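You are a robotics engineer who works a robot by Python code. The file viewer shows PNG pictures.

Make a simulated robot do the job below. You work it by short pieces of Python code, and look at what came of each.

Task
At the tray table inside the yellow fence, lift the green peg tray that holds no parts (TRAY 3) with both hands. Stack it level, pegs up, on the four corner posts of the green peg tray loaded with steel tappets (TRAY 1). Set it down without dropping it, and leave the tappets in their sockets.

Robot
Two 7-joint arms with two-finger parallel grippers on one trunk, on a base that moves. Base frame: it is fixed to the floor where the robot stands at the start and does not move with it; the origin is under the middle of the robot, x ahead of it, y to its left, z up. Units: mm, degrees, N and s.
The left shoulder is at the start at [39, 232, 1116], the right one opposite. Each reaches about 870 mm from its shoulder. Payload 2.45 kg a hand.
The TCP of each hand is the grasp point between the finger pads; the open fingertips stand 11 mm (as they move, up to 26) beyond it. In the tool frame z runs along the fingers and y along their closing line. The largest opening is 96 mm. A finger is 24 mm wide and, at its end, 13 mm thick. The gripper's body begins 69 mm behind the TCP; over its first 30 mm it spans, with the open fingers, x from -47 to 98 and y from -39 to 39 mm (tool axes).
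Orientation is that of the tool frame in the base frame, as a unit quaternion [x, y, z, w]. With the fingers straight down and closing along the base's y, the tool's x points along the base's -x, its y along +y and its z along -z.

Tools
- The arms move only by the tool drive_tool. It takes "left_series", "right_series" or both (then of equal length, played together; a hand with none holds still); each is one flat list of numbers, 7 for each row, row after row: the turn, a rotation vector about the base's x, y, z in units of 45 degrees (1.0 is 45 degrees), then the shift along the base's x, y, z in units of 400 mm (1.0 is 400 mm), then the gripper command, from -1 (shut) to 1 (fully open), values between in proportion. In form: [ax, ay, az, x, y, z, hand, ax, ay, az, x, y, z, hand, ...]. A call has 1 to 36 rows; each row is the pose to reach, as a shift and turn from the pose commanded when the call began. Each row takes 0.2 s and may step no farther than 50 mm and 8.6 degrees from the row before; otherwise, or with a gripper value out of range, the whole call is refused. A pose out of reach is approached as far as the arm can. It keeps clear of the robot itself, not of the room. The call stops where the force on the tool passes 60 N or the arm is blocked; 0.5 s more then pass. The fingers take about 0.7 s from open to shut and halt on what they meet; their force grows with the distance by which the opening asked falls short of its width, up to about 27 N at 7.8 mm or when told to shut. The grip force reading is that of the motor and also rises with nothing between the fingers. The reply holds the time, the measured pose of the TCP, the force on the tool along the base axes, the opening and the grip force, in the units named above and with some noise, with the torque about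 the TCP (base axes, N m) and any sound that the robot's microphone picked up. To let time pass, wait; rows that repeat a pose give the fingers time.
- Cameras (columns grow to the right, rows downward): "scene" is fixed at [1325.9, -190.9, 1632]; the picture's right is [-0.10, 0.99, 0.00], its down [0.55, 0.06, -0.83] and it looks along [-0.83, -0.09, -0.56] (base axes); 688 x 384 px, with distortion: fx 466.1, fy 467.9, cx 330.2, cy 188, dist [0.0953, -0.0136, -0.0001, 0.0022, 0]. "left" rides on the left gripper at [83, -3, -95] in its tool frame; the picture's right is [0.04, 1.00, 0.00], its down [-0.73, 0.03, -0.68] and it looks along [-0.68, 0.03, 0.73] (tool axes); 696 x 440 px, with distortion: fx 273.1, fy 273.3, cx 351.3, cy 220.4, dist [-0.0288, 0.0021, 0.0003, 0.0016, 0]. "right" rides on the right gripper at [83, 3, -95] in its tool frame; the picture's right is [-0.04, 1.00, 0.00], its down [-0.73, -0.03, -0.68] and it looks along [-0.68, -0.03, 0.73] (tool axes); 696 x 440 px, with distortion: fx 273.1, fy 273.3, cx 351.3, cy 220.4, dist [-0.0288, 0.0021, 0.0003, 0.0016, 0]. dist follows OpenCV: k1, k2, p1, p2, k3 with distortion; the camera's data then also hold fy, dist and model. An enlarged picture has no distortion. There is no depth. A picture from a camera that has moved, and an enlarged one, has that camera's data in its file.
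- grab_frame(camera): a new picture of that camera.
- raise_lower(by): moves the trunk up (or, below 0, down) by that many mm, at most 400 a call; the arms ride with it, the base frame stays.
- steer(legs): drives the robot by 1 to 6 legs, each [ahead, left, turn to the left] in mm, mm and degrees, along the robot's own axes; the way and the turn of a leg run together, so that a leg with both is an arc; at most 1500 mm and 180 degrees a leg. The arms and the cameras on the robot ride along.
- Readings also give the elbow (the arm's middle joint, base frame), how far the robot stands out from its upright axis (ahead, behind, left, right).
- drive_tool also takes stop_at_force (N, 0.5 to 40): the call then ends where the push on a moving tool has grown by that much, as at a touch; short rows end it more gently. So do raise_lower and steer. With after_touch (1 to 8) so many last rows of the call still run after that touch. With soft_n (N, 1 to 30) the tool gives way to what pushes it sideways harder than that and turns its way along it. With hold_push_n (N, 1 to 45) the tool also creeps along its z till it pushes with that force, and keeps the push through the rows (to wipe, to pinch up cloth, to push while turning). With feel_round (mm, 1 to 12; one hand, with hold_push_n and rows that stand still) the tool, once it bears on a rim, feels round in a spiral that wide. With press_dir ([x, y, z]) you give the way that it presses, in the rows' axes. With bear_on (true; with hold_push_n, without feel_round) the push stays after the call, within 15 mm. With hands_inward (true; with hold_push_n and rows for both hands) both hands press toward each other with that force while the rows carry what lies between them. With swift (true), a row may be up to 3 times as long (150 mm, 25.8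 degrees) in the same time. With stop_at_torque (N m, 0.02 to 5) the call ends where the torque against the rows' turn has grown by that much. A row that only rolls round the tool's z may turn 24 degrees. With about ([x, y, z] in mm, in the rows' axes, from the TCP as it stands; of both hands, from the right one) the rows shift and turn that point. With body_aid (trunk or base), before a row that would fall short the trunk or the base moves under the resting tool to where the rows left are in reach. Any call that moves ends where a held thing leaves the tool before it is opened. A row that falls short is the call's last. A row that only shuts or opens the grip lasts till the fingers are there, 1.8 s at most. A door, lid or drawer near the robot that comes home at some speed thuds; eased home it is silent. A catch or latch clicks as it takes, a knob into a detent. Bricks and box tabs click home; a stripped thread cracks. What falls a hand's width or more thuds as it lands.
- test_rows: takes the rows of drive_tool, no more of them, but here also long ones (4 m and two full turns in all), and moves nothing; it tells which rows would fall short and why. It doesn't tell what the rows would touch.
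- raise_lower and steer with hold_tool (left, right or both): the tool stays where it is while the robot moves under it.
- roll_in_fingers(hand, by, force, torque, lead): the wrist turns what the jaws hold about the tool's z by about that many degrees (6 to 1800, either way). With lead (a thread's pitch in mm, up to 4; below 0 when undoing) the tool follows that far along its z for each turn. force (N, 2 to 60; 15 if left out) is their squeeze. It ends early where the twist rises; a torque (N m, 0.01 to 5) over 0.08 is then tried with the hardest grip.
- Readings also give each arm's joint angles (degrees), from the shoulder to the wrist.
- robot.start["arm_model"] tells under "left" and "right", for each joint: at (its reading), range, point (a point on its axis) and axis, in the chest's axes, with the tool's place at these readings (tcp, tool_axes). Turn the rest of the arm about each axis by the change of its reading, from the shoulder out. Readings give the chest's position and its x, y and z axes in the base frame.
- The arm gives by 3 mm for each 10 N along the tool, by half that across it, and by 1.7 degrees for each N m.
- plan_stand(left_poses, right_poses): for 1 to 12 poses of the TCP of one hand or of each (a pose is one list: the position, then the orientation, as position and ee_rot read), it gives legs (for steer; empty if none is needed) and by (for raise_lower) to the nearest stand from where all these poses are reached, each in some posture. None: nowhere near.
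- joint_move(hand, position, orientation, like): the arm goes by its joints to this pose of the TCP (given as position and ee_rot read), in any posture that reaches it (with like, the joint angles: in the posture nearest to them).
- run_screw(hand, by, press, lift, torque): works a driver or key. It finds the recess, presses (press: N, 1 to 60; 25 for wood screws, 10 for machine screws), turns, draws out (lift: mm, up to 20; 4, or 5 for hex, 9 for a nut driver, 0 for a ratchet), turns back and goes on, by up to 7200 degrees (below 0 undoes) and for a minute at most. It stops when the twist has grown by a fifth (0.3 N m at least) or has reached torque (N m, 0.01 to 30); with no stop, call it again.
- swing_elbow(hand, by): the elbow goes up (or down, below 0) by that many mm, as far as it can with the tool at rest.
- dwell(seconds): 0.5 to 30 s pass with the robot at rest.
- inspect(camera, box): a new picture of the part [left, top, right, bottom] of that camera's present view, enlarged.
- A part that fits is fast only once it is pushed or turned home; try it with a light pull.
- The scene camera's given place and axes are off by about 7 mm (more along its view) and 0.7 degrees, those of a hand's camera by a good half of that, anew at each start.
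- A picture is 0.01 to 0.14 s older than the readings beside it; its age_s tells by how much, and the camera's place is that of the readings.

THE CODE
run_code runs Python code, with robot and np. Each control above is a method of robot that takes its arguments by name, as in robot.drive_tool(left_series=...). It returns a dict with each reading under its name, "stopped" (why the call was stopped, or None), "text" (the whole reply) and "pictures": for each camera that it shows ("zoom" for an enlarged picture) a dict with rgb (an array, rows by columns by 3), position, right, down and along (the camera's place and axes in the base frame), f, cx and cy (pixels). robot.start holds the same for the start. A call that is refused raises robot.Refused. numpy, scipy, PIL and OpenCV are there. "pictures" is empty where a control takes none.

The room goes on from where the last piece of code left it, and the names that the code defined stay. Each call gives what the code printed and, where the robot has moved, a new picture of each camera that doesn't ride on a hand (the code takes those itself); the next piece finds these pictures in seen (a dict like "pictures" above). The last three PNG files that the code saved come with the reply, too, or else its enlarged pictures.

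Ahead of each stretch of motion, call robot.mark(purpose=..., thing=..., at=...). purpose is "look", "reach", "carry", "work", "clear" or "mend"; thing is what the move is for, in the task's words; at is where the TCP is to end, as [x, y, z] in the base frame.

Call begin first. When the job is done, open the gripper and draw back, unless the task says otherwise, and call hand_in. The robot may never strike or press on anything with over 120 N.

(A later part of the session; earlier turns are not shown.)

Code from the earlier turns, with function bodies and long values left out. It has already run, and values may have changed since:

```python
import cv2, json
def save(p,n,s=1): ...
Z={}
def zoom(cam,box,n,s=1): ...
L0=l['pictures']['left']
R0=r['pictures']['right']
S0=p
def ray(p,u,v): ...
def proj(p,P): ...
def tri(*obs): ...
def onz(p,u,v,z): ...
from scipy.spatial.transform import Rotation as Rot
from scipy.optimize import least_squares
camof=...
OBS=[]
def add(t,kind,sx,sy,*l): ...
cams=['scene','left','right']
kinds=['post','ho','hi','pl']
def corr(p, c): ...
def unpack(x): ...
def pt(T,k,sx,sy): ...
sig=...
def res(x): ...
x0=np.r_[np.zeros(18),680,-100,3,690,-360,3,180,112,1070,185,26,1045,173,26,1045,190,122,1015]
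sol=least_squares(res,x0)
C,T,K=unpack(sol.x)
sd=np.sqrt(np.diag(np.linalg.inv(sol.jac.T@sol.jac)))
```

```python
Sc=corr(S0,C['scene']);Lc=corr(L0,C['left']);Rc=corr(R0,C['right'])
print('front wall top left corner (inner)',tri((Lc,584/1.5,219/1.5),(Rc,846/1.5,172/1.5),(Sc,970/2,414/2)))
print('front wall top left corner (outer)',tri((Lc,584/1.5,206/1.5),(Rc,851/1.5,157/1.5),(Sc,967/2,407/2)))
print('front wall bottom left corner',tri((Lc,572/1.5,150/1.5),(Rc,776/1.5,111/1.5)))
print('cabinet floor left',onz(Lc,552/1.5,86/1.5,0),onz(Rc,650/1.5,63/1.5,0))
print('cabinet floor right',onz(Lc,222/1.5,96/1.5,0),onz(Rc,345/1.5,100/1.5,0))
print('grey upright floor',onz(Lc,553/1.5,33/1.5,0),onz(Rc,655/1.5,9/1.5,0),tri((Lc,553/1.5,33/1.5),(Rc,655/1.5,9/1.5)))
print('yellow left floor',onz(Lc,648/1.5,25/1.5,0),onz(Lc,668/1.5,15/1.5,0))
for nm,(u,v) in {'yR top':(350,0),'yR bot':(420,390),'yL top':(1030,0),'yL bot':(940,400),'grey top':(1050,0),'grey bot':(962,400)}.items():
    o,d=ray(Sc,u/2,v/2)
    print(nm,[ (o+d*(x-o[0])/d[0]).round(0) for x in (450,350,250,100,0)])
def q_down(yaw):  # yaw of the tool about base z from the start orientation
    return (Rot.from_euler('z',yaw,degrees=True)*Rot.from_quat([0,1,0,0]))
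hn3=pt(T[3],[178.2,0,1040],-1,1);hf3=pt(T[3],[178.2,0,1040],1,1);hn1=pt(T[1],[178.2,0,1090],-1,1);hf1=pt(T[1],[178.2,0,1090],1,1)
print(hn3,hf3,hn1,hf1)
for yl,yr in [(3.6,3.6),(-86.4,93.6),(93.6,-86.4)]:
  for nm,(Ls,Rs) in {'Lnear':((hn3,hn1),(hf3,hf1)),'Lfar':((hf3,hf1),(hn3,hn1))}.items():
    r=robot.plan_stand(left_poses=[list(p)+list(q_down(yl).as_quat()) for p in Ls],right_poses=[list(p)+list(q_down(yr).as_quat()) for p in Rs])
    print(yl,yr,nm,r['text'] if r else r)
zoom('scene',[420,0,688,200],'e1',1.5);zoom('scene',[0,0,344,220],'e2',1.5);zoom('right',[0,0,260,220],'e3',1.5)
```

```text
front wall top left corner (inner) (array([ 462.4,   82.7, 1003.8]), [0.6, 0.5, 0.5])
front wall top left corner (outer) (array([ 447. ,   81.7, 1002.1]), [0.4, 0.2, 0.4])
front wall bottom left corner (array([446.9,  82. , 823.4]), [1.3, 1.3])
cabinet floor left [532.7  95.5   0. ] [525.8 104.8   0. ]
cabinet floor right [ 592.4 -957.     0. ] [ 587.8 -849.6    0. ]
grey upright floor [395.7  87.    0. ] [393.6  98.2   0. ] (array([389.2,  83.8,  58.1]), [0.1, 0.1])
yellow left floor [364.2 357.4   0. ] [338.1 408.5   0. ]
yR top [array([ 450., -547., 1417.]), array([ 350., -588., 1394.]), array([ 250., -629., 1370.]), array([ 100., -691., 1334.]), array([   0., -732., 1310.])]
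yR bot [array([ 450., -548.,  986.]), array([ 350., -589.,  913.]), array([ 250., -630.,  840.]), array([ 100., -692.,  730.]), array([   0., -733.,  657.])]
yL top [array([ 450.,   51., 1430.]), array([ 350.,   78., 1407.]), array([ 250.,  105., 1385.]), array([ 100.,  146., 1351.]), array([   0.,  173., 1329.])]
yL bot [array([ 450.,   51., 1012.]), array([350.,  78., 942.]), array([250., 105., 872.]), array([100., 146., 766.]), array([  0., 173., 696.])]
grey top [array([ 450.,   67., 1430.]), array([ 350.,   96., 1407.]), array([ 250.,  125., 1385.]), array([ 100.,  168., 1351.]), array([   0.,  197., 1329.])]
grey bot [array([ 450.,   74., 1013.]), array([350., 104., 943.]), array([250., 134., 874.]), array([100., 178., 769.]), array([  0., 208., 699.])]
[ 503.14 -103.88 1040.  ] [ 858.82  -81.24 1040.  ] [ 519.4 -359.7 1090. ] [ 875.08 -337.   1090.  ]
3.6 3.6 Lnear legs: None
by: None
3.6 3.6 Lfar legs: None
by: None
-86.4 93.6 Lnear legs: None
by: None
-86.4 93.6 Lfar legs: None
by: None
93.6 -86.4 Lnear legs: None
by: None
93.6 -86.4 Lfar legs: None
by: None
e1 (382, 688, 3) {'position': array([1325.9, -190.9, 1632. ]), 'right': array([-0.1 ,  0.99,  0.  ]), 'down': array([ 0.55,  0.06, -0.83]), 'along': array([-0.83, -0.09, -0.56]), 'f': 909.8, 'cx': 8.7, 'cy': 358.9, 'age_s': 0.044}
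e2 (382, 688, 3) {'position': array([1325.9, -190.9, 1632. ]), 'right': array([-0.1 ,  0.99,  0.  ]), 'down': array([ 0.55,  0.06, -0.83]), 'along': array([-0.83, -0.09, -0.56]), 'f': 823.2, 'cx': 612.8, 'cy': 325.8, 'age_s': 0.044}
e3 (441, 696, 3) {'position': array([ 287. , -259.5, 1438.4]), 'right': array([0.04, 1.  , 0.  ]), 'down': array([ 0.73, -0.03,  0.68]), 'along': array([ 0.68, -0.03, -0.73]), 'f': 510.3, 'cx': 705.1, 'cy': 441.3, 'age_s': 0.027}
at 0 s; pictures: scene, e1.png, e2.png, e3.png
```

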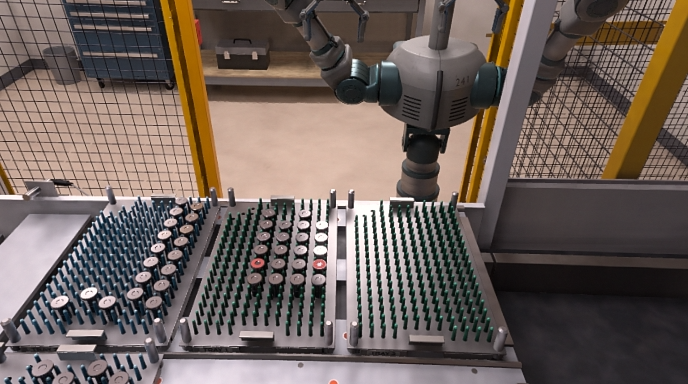

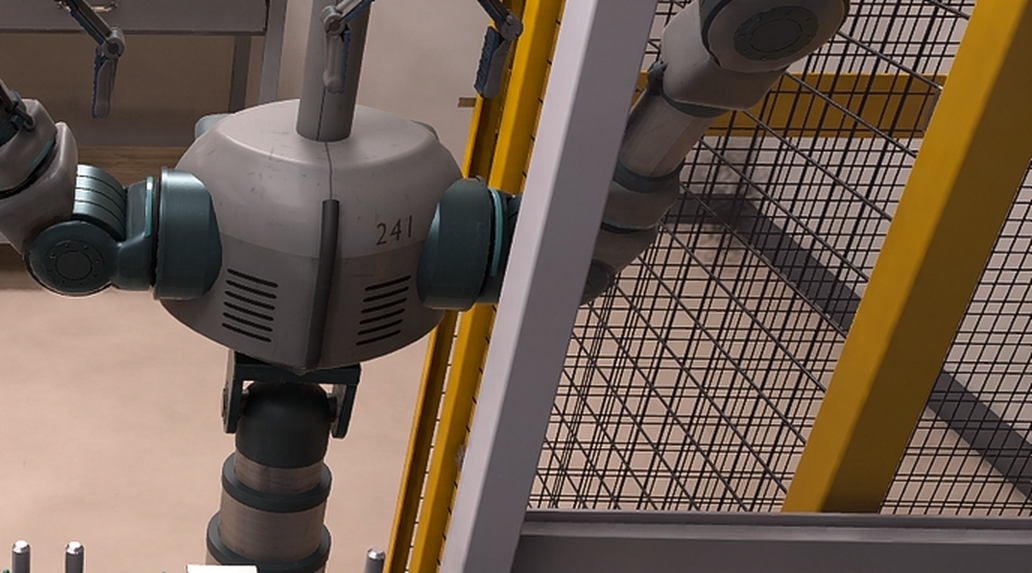

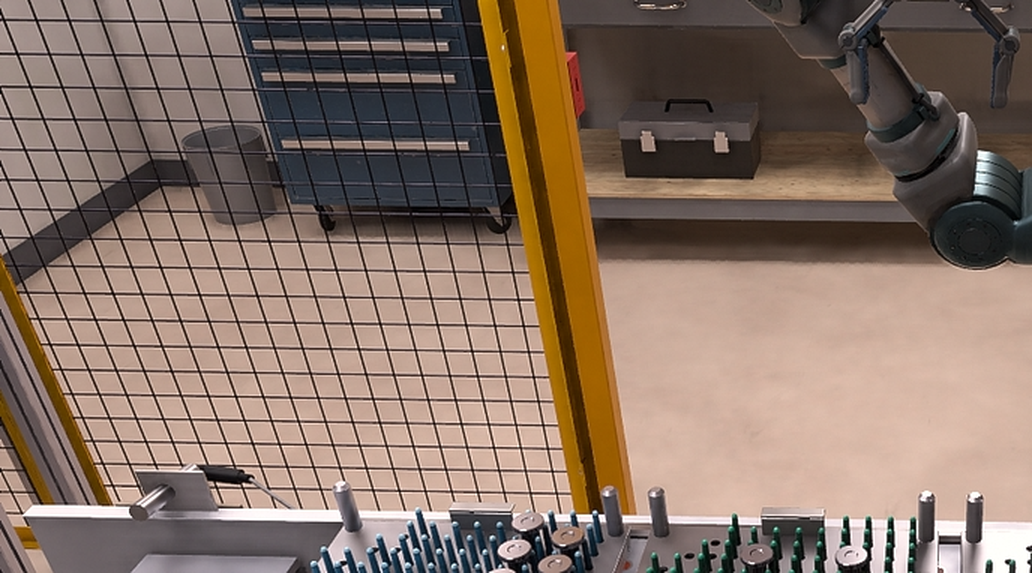

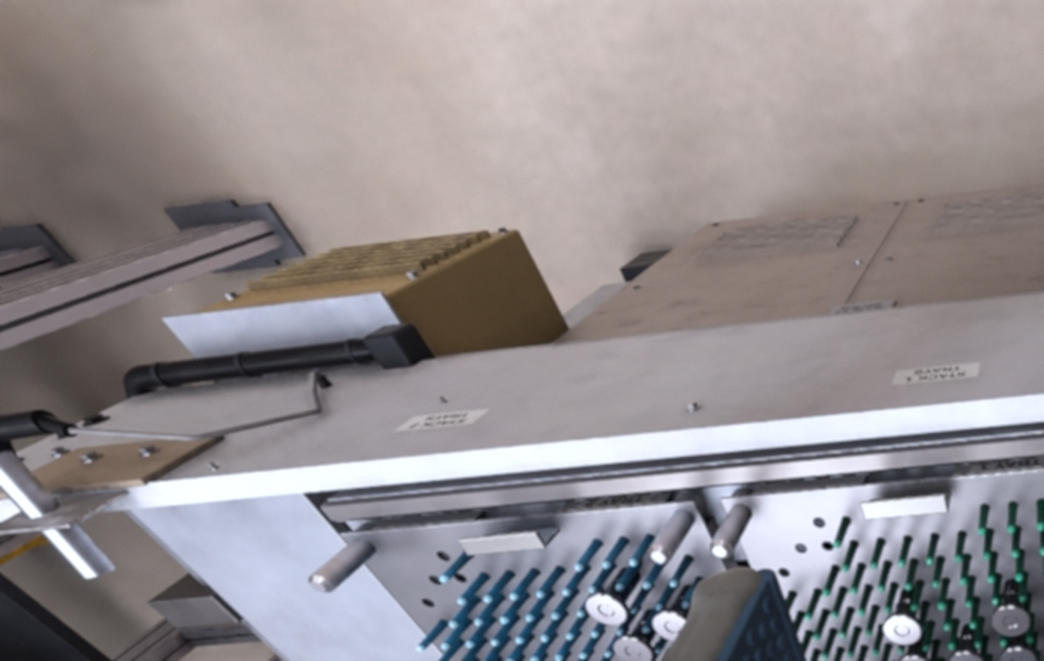

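```python
for nm,P in [('hn3',hn3),('hf3',hf3),('hn1',hn1),('hf1',hf1)]:
  for y in (3.6,93.6,-86.4):
    ps=[list(P)+list(q_down(y).as_quat())]
    a=robot.plan_stand(left_poses=ps);b=robot.plan_stand(right_poses=ps)
    print(nm,y,'L',a['legs'],a['by'],'R',b['legs'],b['by'])
Q={n:corr(Z[n],C[camof[n]]) for n in camof}
def loc(P,t=3):
    a=np.radians(T[t][2]);d=np.array(P[:2])-T[t][:2]
    return np.array([np.cos(a)*d[0]+np.sin(a)*d[1],-np.sin(a)*d[0]+np.cos(a)*d[1],P[2]])
def t2(*l): 
    P,e=tri(*[(Q[n],u/1.5,v/1.5) for n,u,v in l]);return loc(P),e
print('peg tips near')
print(t2(('z5',326,306),('z6',202,297),('z4',143,222)))
print(t2(('z5',662,277),('z6',579,291),('z4',908,236)))
for a,b,c in [((321,361),(221,357),(152,313)),((386,356),(295,356),(307,316)),((451,350),(368,354),(463,319)),((516,345),(441,354),(618,322)),((582,339),(515,353),(774,325))]:
    print(t2(('z5',*a),('z6',*b),('z4',*c)))
print('far')
for a,b in [((604,289),(444,285)),((660,286),(501,285)),((717,283),(557,284)),((773,279),(614,284)),((546,324),(398,318)),((822,308),(677,314))]:
    print(t2(('z7',*a),('z8',*b)))
print('wall foot near',loc(onz(Q['z4'],708/1.5,363/1.5,1021.2)),loc(onz(Q['z6'],507/1.5,181/1.5,1021.2)))
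print('wall foot far',loc(onz(Q['z3'],435,236,1021.2)),loc(onz(Q['z3'],180,229,1021.2)))
print('tappet top',tri((Q['z9'],444/1.5,499/1.5),(Q['s5'],691/1.5,393/1.5)))
```

```text
hn3 3.6 L [[75.0, 0.0, 0.0]] 0.0 R [] 0.0
hn3 93.6 L [[75.0, 0.0, 0.0]] 0.0 R [] 0.0
hn3 -86.4 L [[75.0, 0.0, 0.0]] 0.0 R [] 0.0
hf3 3.6 L [[150.0, 0.0, 0.0], [0.0, 0.0, -60.0]] 0.0 R [[150.0, -75.0, 0.0], [0.0, 0.0, 60.0]] 0.0
hf3 93.6 L [[150.0, 0.0, 0.0], [0.0, 0.0, -60.0]] 0.0 R [[150.0, -75.0, 0.0], [0.0, 0.0, 60.0]] 0.0
hf3 -86.4 L [[150.0, 0.0, 0.0], [0.0, 0.0, -60.0]] 0.0 R [[150.0, -75.0, 0.0], [0.0, 0.0, 60.0]] 0.0
hn1 3.6 L [[150.0, -225.0, 0.0]] 0.0 R [] 0.0
hn1 93.6 L [[150.0, -225.0, 0.0]] 0.0 R [] 0.0
hn1 -86.4 L [[150.0, -225.0, 0.0]] 0.0 R [] 0.0
hf1 3.6 L [[150.0, -300.0, 0.0], [0.0, 0.0, -60.0]] 100.0 R [[150.0, -150.0, 0.0], [0.0, 0.0, 60.0]] 100.0
hf1 93.6 L [[150.0, -300.0, 0.0], [0.0, 0.0, -60.0]] 100.0 R [[150.0, -150.0, 0.0], [0.0, 0.0, 60.0]] 100.0
hf1 -86.4 L [[150.0, -300.0, 0.0], [0.0, 0.0, -60.0]] 100.0 R [[150.0, -150.0, 0.0], [0.0, 0.0, 60.0]] 100.0
peg tips near
(array([-161.15,  -44.79, 1049.6 ]), [0.1, 0.1, 0.0])
(array([-161.07,   44.68, 1049.6 ]), [0.1, 0.1, 0.1])
(array([-143.42,  -44.82, 1049.5 ]), [0.1, 0.1, 0.0])
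(array([-143.28,  -26.89, 1049.6 ]), [0.2, 0.2, 0.2])
(array([-143.34,   -9.05, 1049.5 ]), [0.2, 0.2, 0.1])
(array([-143.21,    8.77, 1049.6 ]), [0.1, 0.1, 0.1])
(array([-143.17,   26.71, 1049.6 ]), [0.1, 0.0, 0.1])
far
(array([ 143.19,  -27.09, 1049.8 ]), [0.1, 0.1])
(array([ 143.53,   -9.08, 1049.7 ]), [0.1, 0.1])
(array([ 142.67,    8.81, 1050.3 ]), [0.2, 0.2])
(array([ 143.11,   26.72, 1050.1 ]), [0.0, 0.0])
(array([ 160.8 ,  -44.75, 1049.9 ]), [0.0, 0.0])
(array([ 161.3,   44.9, 1049.6]), [0.2, 0.2])
wall foot near [-173.7    25.65 1021.2 ] [-173.81   25.45 1021.2 ]
wall foot far [ 174.2    25.64 1021.2 ] [ 173.88  -25.04 1021.2 ]
tappet top (array([ 599.8, -372.5, 1060.6]), [0.1, 0.1])
at 0 s; pictures: scene
```

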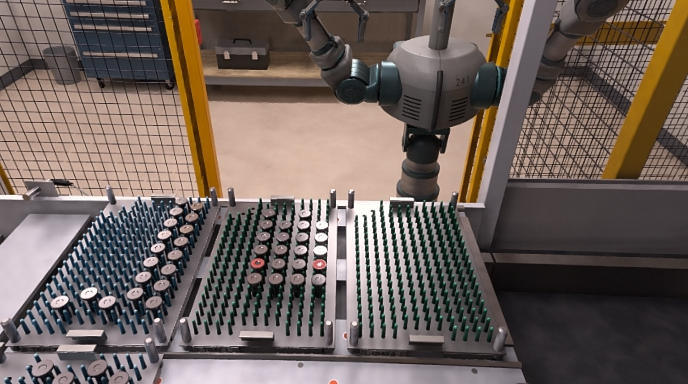

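```python
AM=robot.start['arm_model']
def rotm(a,t):
    Kx=np.array([[0,-a[2],a[1]],[a[2],0,-a[0]],[-a[1],a[0],0]]);return np.eye(3)+np.sin(t)*Kx+(1-np.cos(t))*Kx@Kx
MM={h:dict(at=np.array(m['at']),rng=np.array(m['range']),P=np.array(m['point']),A=np.array(m['axis'])/np.linalg.norm(m['axis'],axis=1)[:,None],tcp=np.array(m['tcp']),R=np.array(m['tool_axes']).T) for h,m in AM.items()}
def fk(h,q,ch):
    m=MM[h];R=ch[1].copy();t=ch[0].copy();Ps=[];As=[]
    for i in range(7):
        Ps.append(R@m['P'][i]+t);As.append(R@m['A'][i])
        Ri=rotm(m['A'][i],np.radians(q[i]-m['at'][i]))
        t=t+R@(m['P'][i]-Ri@m['P'][i]);R=R@Ri
    return R@m['tcp']+t,R@m['R'],np.array(Ps),np.array(As)
def chest(r): return np.array(r['chest position'],float),np.array(r['chest axes'],float).T
ch0=chest(robot.start)
for h in MM:
    p_,R_,Ps,As=fk(h,robot.start[h+'_joint angles'],ch0);print(h,p_,Rot.from_matrix(R_).as_quat(),Ps[[1,3,5]],np.linalg.norm(Ps[3]-Ps[1]),np.linalg.norm(Ps[5]-Ps[3]))
    for e in (2,10,20,30,45,60):
        q=MM[h]['at'].copy();q[3]=e;Ps=fk(h,q,ch0)[2];print(e,round(np.linalg.norm(Ps[5]-Ps[1])),end='; ')
    print()
def ik(h,P,R,ch,q0,it=60,null=0.0):
    q=np.array(q0,float);rg=MM[h]['rng']
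    for k in range(it):
        p_,R_,Ps,As=fk(h,q,ch)
        e=np.r_[(P-p_)/300,Rot.from_matrix(R@R_.T).as_rotvec()]
        if np.linalg.norm(e)<1e-3 and k>0: break
        J=np.vstack([np.cross(As,p_-Ps).T/300,As.T])
        w=np.ones(7)
        for _ in range(3):
            Jw=J*w;dq=w*(Jw.T@np.linalg.solve(Jw@Jw.T+1e-3*np.eye(6),e))
            qq=q+np.degrees(dq);bad=((qq<rg[:,0])|(qq>rg[:,1]))&(w>0.1)
            if not bad.any(): break
            w[bad]=0.02
        q=np.clip(q+np.clip(np.degrees(dq),-10,10),rg[:,0],rg[:,1])
    return q,np.linalg.norm(e)*300
def chest_at(bx,by,hd,dz,pitch=5.3):
    Rz=Rot.from_euler('z',hd,degrees=True).as_matrix()
    return np.array([bx,by,0])+Rz@np.array([21,1,1116.7+dz]),Rz@Rot.from_euler('y',pitch,degrees=True).as_matrix()
def segd(a,b,c,d,n=12):
    A=a+np.linspace(0,1,n)[:,None]*(b-a);v=d-c
    t=np.clip((A-c)@v/(v@v),0,1);return np.linalg.norm(A-(c+t[:,None]*v),axis=1).min()
# quick geometric scan: shoulder-wrist distances, and clearance of the far arm to the near hand
def scan(far,bx,by,hd,dz):
    ch=chest_at(bx,by,hd,dz);near='left' if far=='right' else 'right'
    Sf=ch[0]+ch[1]@MM[far]['P'][1];Sn=ch[0]+ch[1]@MM[near]['P'][1];ds=[];cl=[]
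    for n_,f_ in ((hn3,hf3),(hn1,hf1)):
        for z in (1051,1130):
            Wn=np.r_[n_[:2],z+206];Wf=np.r_[f_[:2],z+206];d=np.linalg.norm(Wf-Sf);ds+=[np.linalg.norm(Wn-Sn),d]
            u=(Wf-Sf)/d;o=np.cross([0,0,1],u)*(1 if far=='left' else -1);o/=np.linalg.norm(o)
            a=(344**2-318**2+d*d)/(2*d);E=Sf+a*u+o*np.sqrt(max(0,344**2-a*a))
            cl.append(min(segd(Sf,E,np.r_[n_[:2],z],Wn),segd(E,Wf,np.r_[n_[:2],z],Wn)))
    return max(ds[0::2]),max(ds[1::2]),min(cl),Sf
out=[]
for bx in (150,175):
 for by in range(-450,-150,40):
  for hd in range(20,75,10):
    a,b,c,Sf=scan('right',bx,by,hd,200)
    if max(a,b)<640 and c>120: print(bx,by,hd,round(a),round(b),round(c),Sf.round())
```

```text
left [ 310.12   15.58 1351.73] [-0.  1. -0.  0.] [[  39.29  233.4  1116.21]
 [ 227.64  280.43 1400.83]
 [ 309.4    16.26 1558.38]] 344.5212520611308 318.2643459319236
2 661; 10 663; 20 661; 30 653; 45 633; 60 602; 
right [ 365.83 -260.   1346.49] [0. 1. 0. 0.] [[  39.25 -231.4  1116.16]
 [ 133.34 -410.85 1394.94]
 [ 364.85 -260.32 1553.05]] 344.62752730753556 318.20552827544816
2 661; 10 663; 20 661; 30 653; 45 633; 60 602; 
150 -450 70 610 636 172 [ 379. -493. 1316.]
150 -410 70 596 610 144 [ 379. -453. 1316.]
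150 -370 60 575 619 146 [ 368. -453. 1316.]
150 -330 50 569 631 147 [ 350. -449. 1316.]
150 -330 60 586 595 120 [ 368. -413. 1316.]
150 -290 50 585 608 122 [ 350. -409. 1316.]
150 -250 40 586 624 120 [ 326. -402. 1316.]
175 -450 70 587 617 166 [ 404. -493. 1316.]
175 -410 60 542 624 169 [ 393. -493. 1316.]
175 -410 70 572 591 136 [ 404. -453. 1316.]
175 -370 50 532 636 170 [ 375. -489. 1316.]
175 -370 60 550 599 139 [ 393. -453. 1316.]
175 -330 50 546 611 142 [ 375. -449. 1316.]
175 -290 40 544 626 142 [ 351. -442. 1316.]
at 0 s; pictures: none, as the robot has not moved
```

```python
zoom('left',[110,0,420,150],'c1',1.5);zoom('right',[170,0,470,130],'c2',1.5);zoom('left',[350,0,696,220],'c3',1.5)
for P in [(1000,-330,1050),(950,-330,1050),(920,-330,1050),(900,-330,1050),(920,-600,1050),(0,-1300,1000),(-1000,-330,1000)]:
    ps=[list(P)+list(q_down(0).as_quat())]
    b=robot.plan_stand(right_poses=ps);print(P,b['legs'],b['by'])
for n_,f_ in ((hn3,hf3),(hn1,hf1)):
  for yl,yr in [(-86.4,93.6),(93.6,-86.4),(93.6,93.6),(-86.4,-86.4)]:
    b=robot.plan_stand(left_poses=[list(n_)+list(q_down(yl).as_quat())],right_poses=[list(f_)+list(q_down(yr).as_quat())]);print(yl,yr,b['legs'],b['by'])
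```

```text
c1 (441, 696, 3) {'position': array([ 231.5,    9.2, 1443.5]), 'right': array([-0.04,  1.  ,  0.  ]), 'down': array([0.73, 0.03, 0.68]), 'along': array([ 0.68,  0.03, -0.73]), 'f': 588.8, 'cx': 545.4, 'cy': 515.0, 'age_s': 0.033}
c2 (441, 696, 3) {'position': array([ 287. , -259.5, 1438.4]), 'right': array([0.04, 1.  , 0.  ]), 'down': array([ 0.73, -0.03,  0.68]), 'along': array([ 0.68, -0.03, -0.73]), 'f': 614.7, 'cx': 423.3, 'cy': 537.7, 'age_s': 0.027}
c3 (441, 696, 3) {'position': array([ 231.5,    9.2, 1443.5]), 'right': array([-0.04,  1.  ,  0.  ]), 'down': array([0.73, 0.03, 0.68]), 'along': array([ 0.68,  0.03, -0.73]), 'f': 516.7, 'cx': 5.4, 'cy': 441.3, 'age_s': 0.033}
(1000, -330, 1050) [[225.0, -300.0, 0.0], [0.0, 0.0, 90.0]] 100.0
(950, -330, 1050) [[225.0, -225.0, 0.0], [0.0, 0.0, 90.0]] 0.0
(920, -330, 1050) [[225.0, -225.0, 0.0], [0.0, 0.0, 90.0]] 0.0
(900, -330, 1050) [[150.0, -225.0, 0.0], [0.0, 0.0, 60.0]] 100.0
(920, -600, 1050) [[225.0, -375.0, 0.0], [0.0, 0.0, 90.0]] 100.0
(0, -1300, 1000) [[0.0, -600.0, 0.0]] 0.0
(-1000, -330, 1000) [[-525.0, 0.0, 0.0]] 0.0
-86.4 93.6 [[150.0, -75.0, 0.0], [0.0, 0.0, 30.0]] 0.0
93.6 -86.4 [[150.0, -75.0, 0.0], [0.0, 0.0, 30.0]] 0.0
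93.6 93.6 [[150.0, -75.0, 0.0], [0.0, 0.0, 30.0]] 0.0
-86.4 -86.4 [[150.0, -75.0, 0.0], [0.0, 0.0, 30.0]] 0.0
-86.4 93.6 [[225.0, -300.0, 0.0], [0.0, 0.0, 15.0]] 100.0
93.6 -86.4 [[225.0, -300.0, 0.0], [0.0, 0.0, 15.0]] 100.0
93.6 93.6 [[225.0, -300.0, 0.0], [0.0, 0.0, 15.0]] 100.0
-86.4 -86.4 [[225.0, -300.0, 0.0], [0.0, 0.0, 15.0]] 100.0
at 0 s; pictures: scene, c1.png, c2.png, c3.png
```

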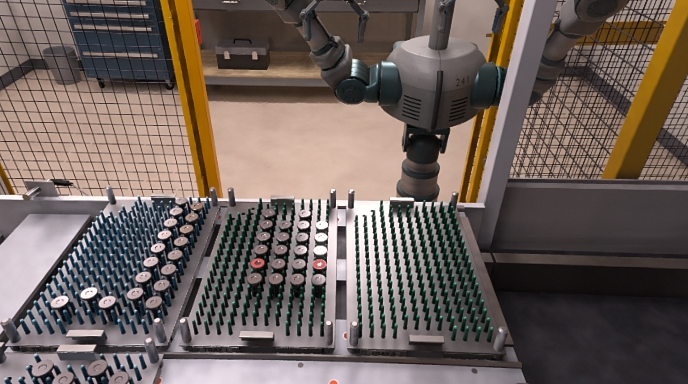

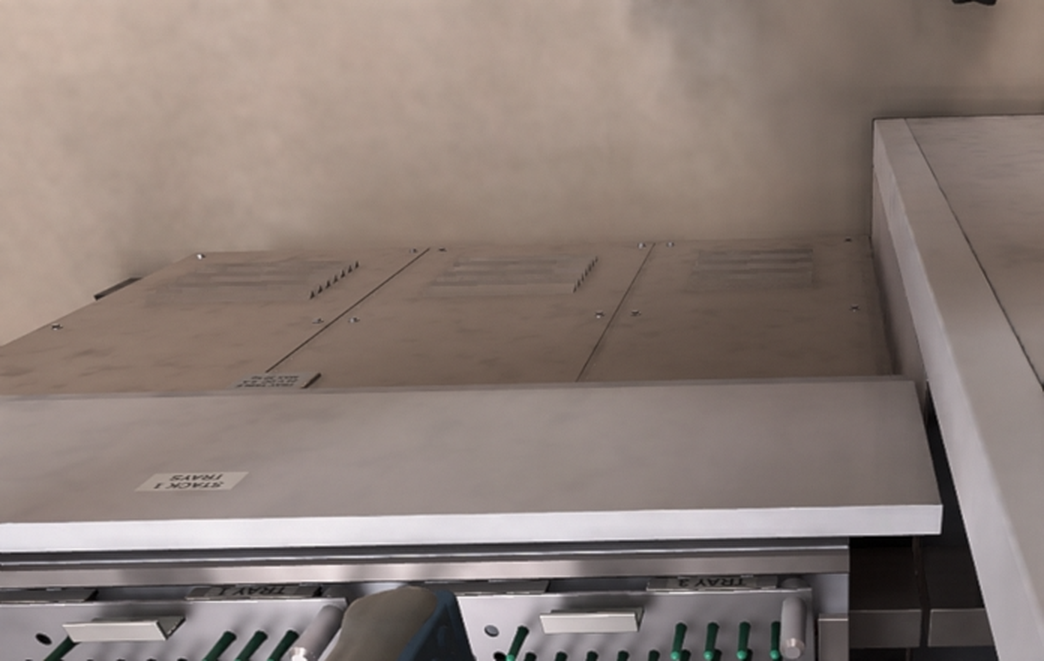

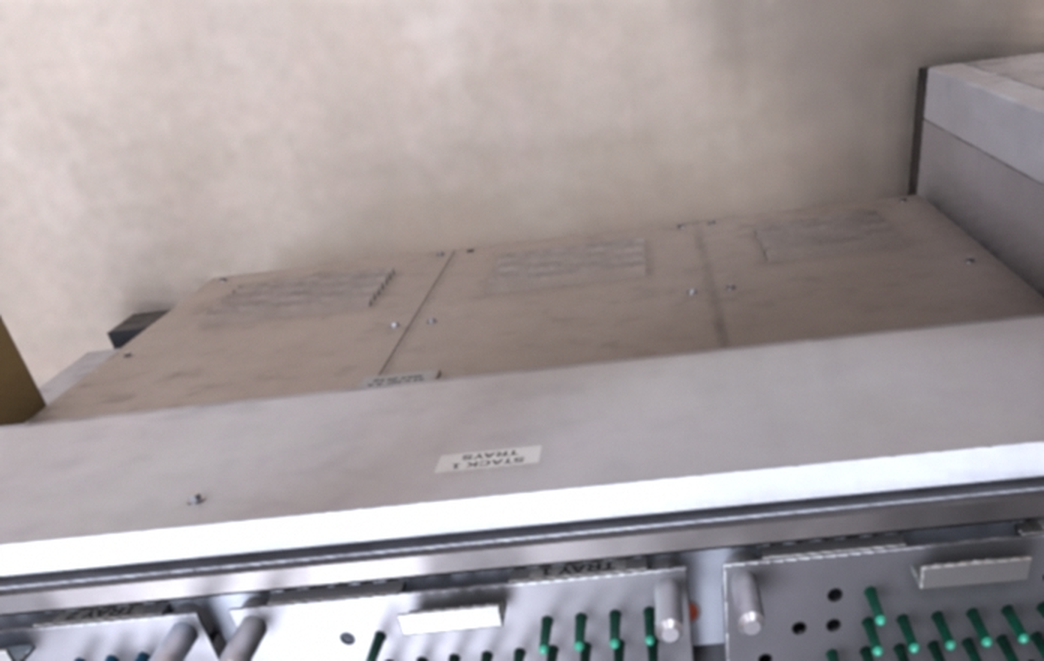

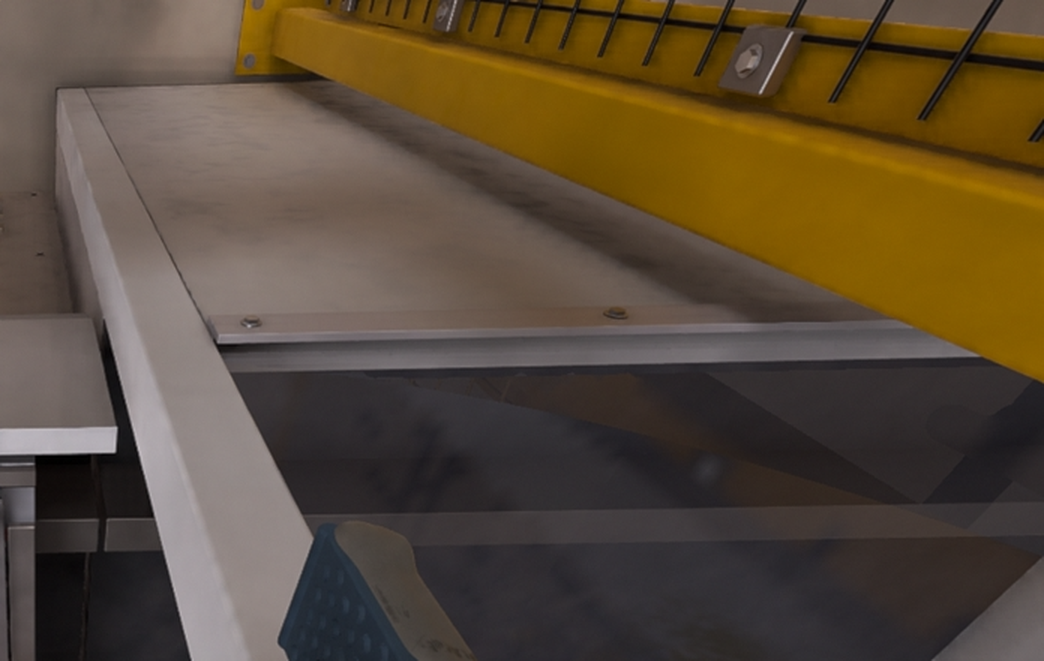

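```python
camof.update(c1='left',c2='right',c3='left');Q={n:corr(Z[n],C[camof[n]]) for n in camof}
for a,b in [((200,256),(223,279)),((55,327),(128,356)),((318,321),(394,325)),((599,315),(692,293)),((854,309),(969,261)),((848,240),(904,199)),((875,120),(927,68)),((247,472),(541,446)),((642,246),(680,227))]:
    print(tri((Q['c1'],a[0]/1.5,a[1]/1.5),(Q['c2'],b[0]/1.5,b[1]/1.5)))
rng_=np.random.default_rng(0)
def sols(h,P,R,ch,n=40):
    out=[];rg=MM[h]['rng']
    for i in range(n):
        q0=np.clip(MM[h]['at']+rng_.normal(0,45,7)*(i>0),rg[:,0]+5,rg[:,1]-5)
        q,e=ik(h,np.array(P,float),R,ch,q0)
        if e<1: out.append(q)
    return out
ch=chest_at(185,-300,40,200)
for h,Ps_ in (('left',(hn3,hn1)),('right',(hf3,hf1))):
  for yaw in (93.64,-86.36):
    for P in Ps_:
        ss=sols(h,np.r_[P[:2],1090],q_down(yaw).as_matrix(),ch,25)
        ss.sort(key=lambda q:fk(h,q,ch)[2][3][2])
        print(h,yaw,P[:2],len(ss))
        for q in ss[::max(1,len(ss)//4)]: print('   ',q.round(),fk(h,q,ch)[2][3].round())
```

```text
(array([ 556.5, -782.2,  148.8]), [0.2, 0.2])
(array([ 557.9, -783. ,  443.8]), [0.6, 0.6])
(array([ 542.5, -509.3,  434.6]), [0.0, 0.0])
(array([ 523.1, -210.8,  439.7]), [0.4, 0.4])
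(array([506.6,  55.3, 436.9]), [0.0, 0.0])
(array([504.1,  55.7, 144.6]), [0.3, 0.3])
(array([389.2,  85.1,  48.4]), [0.1, 0.1])
(array([ 471.8, -316.3,  945.6]), [0.2, 0.2])
(array([ 524.4, -211. ,  135.1]), [0.0, 0.0])
left 93.64 [ 503.14 -103.88] 23
    [  78.    8.  -77.  107. -103.  105.  -31.] [ 303.  132. 1222.]
    [ 105.    8. -103.  107.  -84.   77.  -29.] [ 310.  139. 1367.]
    [ 125.   -0. -123.  107.  -65.   54.  -36.] [ 313.   80. 1474.]
    [ 137.   -9. -133.  107.  -46.   41.  -48.] [ 314.   17. 1523.]
    [ 148.  -21. -144.  107.  -14.   32.  -74.] [ 314.  -68. 1550.]
left 93.64 [ 519.4 -359.7] 0
left -86.36 [ 503.14 -103.88] 6
    [ 107.    8. -105.  107.   98.  -74.  -30.] [ 310.  134. 1382.]
    [ 118.    4. -115.  107.  -73.   62.  148.] [ 312.  109. 1436.]
    [ 119.    3. -116.  107.  -72.   61.  147.] [ 312.  105. 1442.]
    [ 120.    3. -118.  107.  -71.   59.  147.] [ 312.  100. 1449.]
    [ 147.  -20. -143.  107.  -18.   32.  109.] [ 314.  -60. 1549.]
    [ 147.  -20. -143.  107.  -16.   32.  108.] [ 314.  -63. 1549.]
left -86.36 [ 519.4 -359.7] 0
right 93.64 [858.82 -81.24] 0
right 93.64 [ 875.08 -337.  ] 1
    [  66.   64.  -52.   85.   77. -100.  -38.] [ 675. -580. 1250.]
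right -86.36 [858.82 -81.24] 22
    [ 90. -21.  83.  52.  97.  91. -84.] [ 552. -166. 1293.]
    [ 110.   22. -133.   52.  -55.   72.  -35.] [ 677. -329. 1379.]
    [ 114.   18. -146.   52.  -41.   67.  -40.] [ 666. -313. 1398.]
    [ 114.   18. -146.   52.  -41.   67.  -40.] [ 666. -313. 1399.]
    [ 114.   18. -147.   52.  -40.   67.  -40.] [ 665. -312. 1399.]
right -86.36 [ 875.08 -337.  ] 20
    [  83.  -12.   76.   85.  103.  100. -124.] [ 590. -203. 1250.]
    [ 111.   66. -115.   85.  -83.   80.  -37.] [ 679. -582. 1348.]
    [ 130.   59. -146.   85.  -69.   68.  -40.] [ 676. -560. 1406.]
    [ 130.   59. -147.   85.  -69.   67.  -40.] [ 676. -559. 1408.]
at 0 s; pictures: none, as the robot has not moved
```

```python
import time
def ik6(h,P,R,ch,q0,q3):
    q=np.array(q0,float);q[2]=q3;idx=[0,1,3,4,5,6]
    for k in range(25):
        p_,R_,Ps,As=fk(h,q,ch);D=R@R_.T
        e=np.r_[(P-p_)/300,cv2.Rodrigues(D)[0].ravel()]
        if np.linalg.norm(e)<2e-3: return q,Ps
        J=np.vstack([np.cross(As,p_-Ps).T/300,As.T])[:,idx]
        dq=np.degrees(np.linalg.solve(J.T@J+1e-3*np.eye(6),J.T@e));m=np.abs(dq).max()
        q[idx]+=dq*min(1,25/m)
    return None
seed={'left':[105,8,-103,90,-84,77,-29],'right':[105,40,-115,70,-75,78,-37]}
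YAW={'left':93.64,'right':-86.36}
def cand(h,P,ch,lean=0):
    R=(Rot.from_rotvec(np.radians(lean)*np.array([np.cos(.0635),np.sin(.0635),0]))*q_down(YAW[h])).as_matrix();o=[];q0=seed[h]
    for q3 in (-90,-105,-120,-135):
        s_=ik6(h,P,R,ch,q0,q3)
        if s_ is None: continue
        q,Ps=s_;q0=q;rg=MM[h]['rng'];o.append((np.minimum(q-rg[:,0],rg[:,1]-q).min(),q,Ps,P))
    return o
def ev(bx,by,hd,dz,lean=0,v=False):
    ch=chest_at(bx,by,hd,dz);worst=1e9;info=[]
    for n_,f_,z in ((hn3,hf3,1051),(hn1,hf1,1130)):
        a=cand('left',np.r_[n_[:2],z],ch,lean);b=cand('right',np.r_[f_[:2],z],ch);best=(-1e9,)
        for ma,qa,Pa,Ta in a:
            up=min(segd(Pa[3],Pa[5],np.array([389,85,1000.]),np.array([389,85,2000.])),segd(Pa[1],Pa[3],np.array([389,85,1000.]),np.array([389,85,2000.])))
            for mb,qb,Pb,Tb in b:
                cl=min(segd(*s1,*s2) for s1 in ((Pa[3],Pa[5]),(Pa[5],Ta)) for s2 in ((Pb[1],Pb[3]),(Pb[3],Pb[5])))
                sc=min(ma/10,mb/10,(min(qa[3],qb[3])-20)/15,(cl-110)/30,(up-70)/40)
                if sc>best[0]: best=(sc,round(ma),round(mb),round(qa[3]),round(qb[3]),round(cl),round(up),qa.round(),qb.round())
        worst=min(worst,best[0]);info.append(best[1:] if v else best[1:7])
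        if worst<-1: break
    return worst,info
t0=time.time();out=[]
for by in (-200,-240,-280,-320,-360):
  for hd in (10,20,30,40):
    w,i=ev(205,by,hd,200);out.append((round(w,2),by,hd,i))
for o in sorted(out,key=lambda o:-o[0])[:12]: print(o)
print(time.time()-t0)
```

```text
(np.float64(0.36), -360, 40, [(12, 30, 110, 37, 282, 84), (4, 23, 97, 86, 185, 147)])
(np.float64(-0.14), -240, 20, [(19, 24, 125, 31, 234, 64), (2, 23, 91, 73, 145, 115)])
(np.float64(-0.19), -320, 40, [(12, 30, 111, 52, 301, 75), (-2, 23, 93, 89, 157, 146)])
(np.float64(-0.46), -200, 20, [(22, 30, 122, 46, 250, 76), (-5, 23, 83, 75, 122, 101)])
(np.float64(-0.68), -240, 30, [(27, 30, 117, 56, 281, 43), (-7, 23, 85, 84, 128, 126)])
(np.float64(-0.84), -280, 40, [(10, 30, 111, 63, 301, 75), (-8, 23, 87, 92, 128, 143)])
(np.float64(-1.04), -200, 40, [(18, 30, 108, 78, 258, 28)])
(np.float64(-1.13), -320, 30, [(12, 20, 119, 22, 240, 25)])
(np.float64(-1.15), -280, 30, [(25, 30, 119, 44, 276, 24)])
(np.float64(-1.35), -200, 30, [(3, 30, 115, 64, 267, 63), (-14, 23, 77, 86, 104, 117)])
(np.float64(-1.5), -240, 40, [(1, 30, 110, 71, 283, 92), (-15, 22, 80, 93, 102, 140)])
(-1000000000.0, -200, 10, [()])
0.394411563873291
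at 0 s; pictures: none, as the robot has not moved
```

```python
ex=np.array([np.cos(np.radians(3.64)),np.sin(np.radians(3.64)),0]);ey=np.array([-ex[1],ex[0],0])
def Rtool(h,lean=0): return Rot.from_rotvec(np.radians(lean)*ex)*q_down(YAW[h])
def cand(h,P,ch,lean=0):
    R=Rtool(h,lean).as_matrix();o=[];q0=seed[h]
    for q3 in ((-135,-120,-105,-90,-75,-60,-45,-30) if h=='left' else (-135,-120,-105,-90,-75)):
        s_=ik6(h,P,R,ch,q0,q3)
        if s_ is None: 
            if not o: break
            continue
        q,Ps=s_;q0=q;rg=MM[h]['rng'];o.append((np.minimum(q-rg[:,0],rg[:,1]-q).min(),q,Ps,P))
    return [c for c in o if c[0]>0]
UP=(np.array([389,85,1000.]),np.array([389,85,2000.]))
def ev(bx,by,hd,dz,lean=0,leanr=0,v=False,ch=None):
    if ch is None: ch=chest_at(bx,by,hd,dz)
    worst=1e9;info=[]
    for n_,f_,z in ((hn3,hf3,1051),(hn1,hf1,1130)):
        best=(-9,)
        b=cand('right',np.r_[f_[:2],z],ch,leanr);a=cand('left',np.r_[n_[:2],z],ch,lean) if b else []
        for ma,qa,Pa,Ta in a:
            up=min(segd(Pa[3],Pa[5],*UP),segd(Pa[1],Pa[3],*UP))
            for mb,qb,Pb,Tb in b:
                cl=min(segd(*s1,*s2) for s1 in ((Pa[3],Pa[5]),(Pa[5],Ta)) for s2 in ((Pb[1],Pb[3]),(Pb[3],Pb[5])))
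                sc=min(ma/10,mb/10,(min(qa[3],qb[3])-20)/15,(cl-110)/30,(up-70)/40)
                if sc>best[0]: best=(sc,round(ma),round(mb),round(qa[3]),round(qb[3]),round(cl),round(up),qa.round(),qb.round())
        worst=min(worst,best[0]);info.append(best[1:] if v else best[1:7])
        if worst<0: break
    return float(worst),info
t0=time.time();out=[]
for bx in (170,210):
 for dz in (120,200,270):
  for lean in (0,-15):
   for by in range(-420,-199,30):
    for hd in (20,30,40,50,60,70):
     w,i=ev(bx,by,hd,dz,lean);out.append((round(w,2),bx,by,hd,dz,lean,i))
for o in sorted(out,key=lambda o:-o[0])[:30]: print(o)
print(time.time()-t0)
```

```text
(1.2, 210, -420, 50, 120, -15, [(12, 12, 97, 40, 319, 120), (14, 23, 99, 88, 224, 157)])
(0.66, 210, -420, 50, 270, -15, [(12, 12, 92, 30, 313, 98), (13, 27, 100, 90, 258, 146)])
(0.55, 170, -390, 50, 120, -15, [(12, 27, 90, 33, 300, 121), (5, 12, 87, 81, 211, 173)])
(0.5, 170, -390, 50, 200, -15, [(12, 12, 89, 31, 297, 108), (5, 12, 90, 83, 228, 155)])
(0.35, 170, -330, 40, 120, -15, [(12, 12, 103, 32, 281, 84), (6, 12, 90, 76, 196, 120)])
(0.21, 210, -360, 40, 120, -15, [(12, 12, 111, 41, 310, 78), (11, 12, 102, 85, 210, 165)])
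(0.07, 210, -390, 40, 120, -15, [(12, 19, 109, 21, 288, 86), (16, 27, 104, 82, 232, 165)])
(-0.0, 210, -300, 40, 200, 0, [(12, 12, 112, 59, 302, 70)])
(-0.01, 210, -330, 30, 120, 0, [(12, 12, 121, 21, 232, 70)])
(-0.02, 170, -270, 40, 270, -15, [(10, 12, 100, 47, 306, 69)])
(-0.02, 210, -300, 30, 120, 0, [(12, 12, 121, 40, 258, 69)])
(-0.02, 210, -240, 20, 120, 0, [(18, 12, 126, 37, 231, 69)])
(-0.02, 210, -300, 40, 120, -15, [(12, 12, 113, 61, 325, 69)])
(-0.02, 210, -240, 20, 270, -15, [(20, 12, 124, 24, 262, 69)])
(-0.03, 210, -270, 40, 120, -15, [(12, 12, 114, 67, 329, 69)])
(-0.06, 210, -210, 20, 270, 0, [(24, 12, 120, 39, 249, 67)])
(-0.08, 170, -240, 60, 200, -15, [(7, 12, 87, 84, 291, 67)])
(-0.08, 210, -240, 20, 200, 0, [(18, 12, 126, 35, 236, 67)])
(-0.09, 170, -240, 50, 200, 0, [(4, 12, 94, 74, 259, 67)])
(-0.1, 210, -300, 40, 270, -15, [(10, 12, 108, 55, 329, 66)])
(-0.11, 170, -330, 40, 200, -15, [(10, 12, 102, 30, 283, 65)])
(-0.11, 170, -270, 40, 270, 0, [(9, 12, 99, 47, 274, 66)])
(-0.11, 170, -240, 40, 270, -15, [(8, 12, 100, 55, 313, 66)])
(-0.13, 210, -240, 20, 270, 0, [(22, 12, 122, 24, 222, 65)])
(-0.14, 210, -360, 40, 200, -15, [(11, 12, 110, 40, 313, 64)])
(-0.14, 210, -240, 20, 200, -15, [(16, 12, 128, 35, 275, 64)])
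(-0.15, 170, -210, 40, 270, -15, [(6, 12, 99, 62, 317, 64)])
(-0.16, 170, -390, 50, 270, 0, [(12, 12, 88, 18, 239, 130)])
(-0.16, 170, -390, 50, 270, -15, [(12, 12, 85, 18, 278, 100)])
(-0.18, 210, -270, 60, 200, -15, [(15, 12, 97, 89, 314, 63)])
10.391306638717651
at 0 s; pictures: none, as the robot has not moved
```

```python
def ev2(bx,by,hd,dz,cases,lean=0,leanr=0,v=False,ch=None):
    if ch is None: ch=chest_at(bx,by,hd,dz)
    worst=1e9;info=[]
    for n_,f_,z in cases:
        best=(-9,)
        b=cand('right',np.r_[f_[:2],z],ch,leanr);a=cand('left',np.r_[n_[:2],z],ch,lean) if b else []
        for ma,qa,Pa,Ta in a:
            up=min(segd(Pa[3],Pa[5],*UP),segd(Pa[1],Pa[3],*UP))
            if v: print('L',z,round(ma),qa.round(),Pa[3].round(),round(up))
            for mb,qb,Pb,Tb in b:
                cl=min(segd(*s1,*s2) for s1 in ((Pa[3],Pa[5]),(Pa[5],Ta)) for s2 in ((Pb[1],Pb[3]),(Pb[3],Pb[5])))
                sc=min(ma/10,mb/10,(min(qa[3],qb[3])-20)/15,(cl-110)/30,(up-70)/40)
                if sc>best[0]: best=(sc,round(ma),round(mb),round(qa[3]),round(qb[3]),round(cl),round(up),qa.round(),qb.round())
        if v:
            for mb,qb,Pb,Tb in b: print('R',z,round(mb),qb.round(),Pb[3].round())
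        worst=min(worst,best[0]);info.append(best[1:7])
        if worst<0 and not v: break
    return float(worst),info
PICK=((hn3,hf3,1051),(hn3,hf3,1130));BOTH=((hn3,hf3,1051),(hn3,hf3,1130),(hn1,hf1,1130))
out=[]
for bx in (130,160,190):
 for dz in (60,130,200,270):
   for by in range(-400,-150,30):
    for hd in (20,30,40,50,60,70,80):
     w,i=ev2(bx,by,hd,dz,PICK);out.append((round(w,2),bx,by,hd,dz,i))
for o in sorted(out,key=lambda o:-o[0])[:20]: print(o)
print(ev2(210,-420,50,150,BOTH,lean=-15,v=True))
print(ev2(190,-300,45,150,BOTH,lean=0,v=True))
```

```text
(1.86, 190, -400, 60, 60, [(19, 27, 86, 57, 311, 144), (19, 20, 81, 50, 301, 159)])
(1.62, 160, -400, 60, 200, [(16, 27, 78, 47, 292, 140), (16, 27, 79, 49, 291, 138)])
(1.6, 160, -400, 60, 130, [(16, 27, 79, 49, 291, 137), (16, 26, 77, 45, 285, 142)])
(1.6, 190, -370, 60, 60, [(17, 27, 88, 65, 316, 134), (17, 20, 83, 59, 309, 152)])
(1.59, 190, -400, 60, 130, [(19, 27, 88, 59, 315, 134), (19, 27, 85, 57, 310, 146)])
(1.49, 190, -340, 50, 60, [(19, 27, 98, 58, 302, 130), (19, 21, 93, 51, 290, 151)])
(1.47, 190, -400, 60, 200, [(21, 27, 87, 58, 316, 129), (19, 27, 88, 59, 315, 135)])
(1.47, 190, -400, 60, 270, [(21, 27, 83, 53, 313, 137), (19, 27, 87, 59, 316, 129)])
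(1.41, 160, -400, 60, 270, [(16, 27, 74, 41, 286, 147), (16, 27, 78, 48, 292, 139)])
(1.38, 160, -370, 60, 270, [(14, 27, 77, 52, 299, 136), (14, 27, 81, 57, 302, 126)])
(1.38, 190, -310, 50, 60, [(15, 27, 99, 65, 297, 125), (16, 22, 94, 59, 291, 148)])
(1.37, 160, -370, 60, 130, [(14, 27, 81, 58, 300, 125), (14, 26, 79, 55, 295, 130)])
(1.37, 160, -370, 60, 200, [(14, 27, 80, 56, 302, 127), (14, 27, 81, 58, 300, 125)])
(1.37, 190, -340, 60, 60, [(14, 27, 89, 72, 302, 125), (14, 19, 84, 66, 298, 144)])
(1.33, 160, -370, 60, 60, [(14, 27, 80, 55, 296, 129), (13, 19, 74, 48, 283, 141)])
(1.32, 190, -370, 50, 60, [(23, 27, 97, 49, 293, 136), (23, 20, 92, 40, 278, 155)])
(1.29, 190, -370, 60, 130, [(17, 27, 90, 67, 317, 121), (17, 27, 87, 64, 315, 136)])
(1.21, 160, -310, 50, 60, [(12, 27, 91, 55, 279, 132), (13, 20, 86, 48, 268, 151)])
(1.2, 160, -340, 50, 130, [(16, 12, 92, 49, 274, 118), (16, 27, 90, 46, 274, 139)])
(1.2, 190, -370, 50, 130, [(12, 12, 99, 51, 292, 159), (23, 27, 96, 48, 292, 139)])
L 1051 12 [ 128.    4. -135.   97.  -34.   48.  -84.] [ 243.   -6. 1434.] 115
L 1051 27 [ 117.   13. -120.   97.  -54.   58.  -70.] [ 222.   39. 1378.] 96
L 1051 41 [ 105.   18. -105.   97.  -68.   70.  -63.] [ 209.   63. 1316.] 87
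L 1051 33 [ 93.  19. -90.  97. -79.  82. -60.] [ 205.   69. 1254.] 84
L 1051 21 [ 81.  18. -75.  97. -89.  94. -58.] [ 207.   59. 1191.] 89
L 1051 8 [  69.   13.  -60.   97. -100.  107.  -60.] [ 216.   32. 1131.] 100
R 1051 12 [ 108.   18. -135.   40.  -50.   75.  -32.] [ 689. -344. 1319.]
R 1051 27 [ 104.   21. -120.   40.  -64.   80.  -29.] [ 698. -352. 1301.]
R 1051 31 [  99.   23. -105.   40.  -77.   84.  -28.] [ 703. -358. 1282.]
R 1051 26 [ 94.  24. -90.  40. -90.  89. -27.] [ 704. -360. 1262.]
R 1051 21 [  89.   23.  -75.   40. -103.   94.  -28.] [ 702. -358. 1242.]
L 1130 12 [ 138.    4. -135.   96.  -24.   55.  -88.] [ 222.  -32. 1484.] 128
L 1130 27 [ 127.   13. -120.   96.  -43.   63.  -74.] [ 207.   19. 1433.] 106
L 1130 40 [ 115.   17. -105.   96.  -58.   73.  -65.] [ 201.   51. 1375.] 93
L 1130 31 [103.  19. -90.  96. -69.  84. -60.] [ 204.   66. 1314.] 86
L 1130 19 [ 92.  17. -75.  96. -79.  96. -56.] [ 213.   65. 1252.] 85
L 1130 6 [ 80.  13. -60.  96. -90. 109. -55.] [ 230.   46. 1191.] 90
R 1130 12 [ 114.   17. -135.   37.  -48.   83.  -34.] [ 680. -344. 1354.]
R 1130 27 [ 110.   20. -120.   37.  -62.   87.  -31.] [ 690. -351. 1339.]
R 1130 24 [ 106.   22. -105.   37.  -75.   91.  -29.] [ 696. -354. 1321.]
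R 1130 19 [101.  22. -90.  37. -88.  96. -29.] [ 699. -354. 1302.]
R 1130 14 [  97.   22.  -75.   37. -102.  101.  -29.] [ 698. -351. 1284.]
L 1130 2 [ 153.  -21. -120.  100.   -5.   42.  -72.] [ 284. -199. 1519.] 303
L 1130 11 [ 130.  -12. -105.  100.  -46.   53.  -42.] [ 308.  -97. 1449.] 199
L 1130 13 [109. -10. -90. 100. -69.  72. -29.] [ 329.  -50. 1349.] 147
L 1130 11 [ 89. -12. -75. 100. -87.  94. -24.] [ 343.  -55. 1237.] 148
R 1130 12 [ 136.   63. -135.   90.  -73.   83.  -25.] [ 731. -619. 1364.]
R 1130 26 [ 126.   67. -120.   90.  -78.   89.  -24.] [ 737. -624. 1336.]
R 1130 21 [ 115.   68. -105.   90.  -83.   94.  -23.] [ 741. -625. 1312.]
R 1130 17 [104.  69. -90.  90. -87.  98. -23.] [ 743. -623. 1290.]
R 1130 12 [ 93.  68. -75.  90. -91. 103. -23.] [ 745. -619. 1268.]
(1.1270712193255836, [(12, 12, 97, 40, 320, 115), (12, 27, 96, 37, 318, 128), (13, 26, 100, 90, 231, 147)])
L 1051 6 [ 143.  -17. -135.  104.  -32.   39.  -61.] [ 299.  -26. 1489.] 136
L 1051 19 [ 126.   -4. -120.  104.  -62.   55.  -40.] [ 298.   70. 1427.] 71
L 1051 26 [ 110.    3. -105.  104.  -79.   73.  -33.] [ 296.  121. 1344.] 44
L 1051 25 [ 94.   5. -90. 104. -92.  90. -32.] [ 294.  136. 1256.] 41
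L 1051 7 [  78.    3.  -75.  104. -104.  108.  -34.] [ 292.  118. 1169.] 48
R 1051 12 [ 115.   31. -135.   62.  -57.   70.  -30.] [ 699. -340. 1350.]
R 1051 27 [ 109.   35. -120.   62.  -69.   76.  -27.] [ 709. -355. 1322.]
R 1051 32 [ 102.   38. -105.   62.  -80.   83.  -25.] [ 715. -363. 1292.]
R 1051 26 [ 94.  38. -90.  62. -90.  89. -25.] [ 716. -366. 1262.]
R 1051 19 [  87.   38.  -75.   62. -100.   96.  -25.] [ 714. -364. 1232.]
L 1130 7 [ 155.  -16. -135.  103.  -15.   46.  -75.] [ 259.  -61. 1536.] 167
L 1130 19 [ 139.   -4. -120.  103.  -46.   57.  -51.] [ 265.   40. 1491.] 103
L 1130 26 [ 123.    3. -105.  103.  -64.   72.  -39.] [ 276.  102. 1421.] 64
L 1130 27 [107.   5. -90. 103. -78.  88. -33.] [ 288.  131. 1339.] 45
L 1130 10 [ 92.   3. -75. 103. -90. 105. -32.] [ 302.  128. 1253.] 38
R 1130 12 [ 122.   30. -135.   61.  -54.   78.  -32.] [ 689. -346. 1387.]
R 1130 27 [ 116.   34. -120.   61.  -66.   84.  -28.] [ 701. -357. 1359.]
R 1130 25 [ 109.   37. -105.   61.  -77.   90.  -26.] [ 709. -362. 1330.]
R 1130 19 [102.  37. -90.  61. -87.  96. -25.] [ 714. -362. 1301.]
R 1130 13 [ 95.  37. -75.  61. -98. 102. -26.] [ 714. -357. 1272.]
R 1130 12 [ 140.   72. -135.   90.  -77.   88.  -36.] [ 679. -588. 1340.]
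R 1130 23 [ 129.   75. -120.   90.  -82.   92.  -35.] [ 683. -590. 1319.]
R 1130 19 [ 117.   76. -105.   90.  -85.   96.  -35.] [ 685. -590. 1301.]
R 1130 16 [104.  76. -90.  90. -88.  99. -35.] [ 687. -589. 1285.]
R 1130 13 [ 92.  76. -75.  90. -91. 102. -35.] [ 689. -586. 1269.]
(-9.0, [(6, 12, 104, 62, 289, 136), (19, 12, 103, 61, 284, 103), ()])
at 0 s; pictures: none, as the robot has not moved
```

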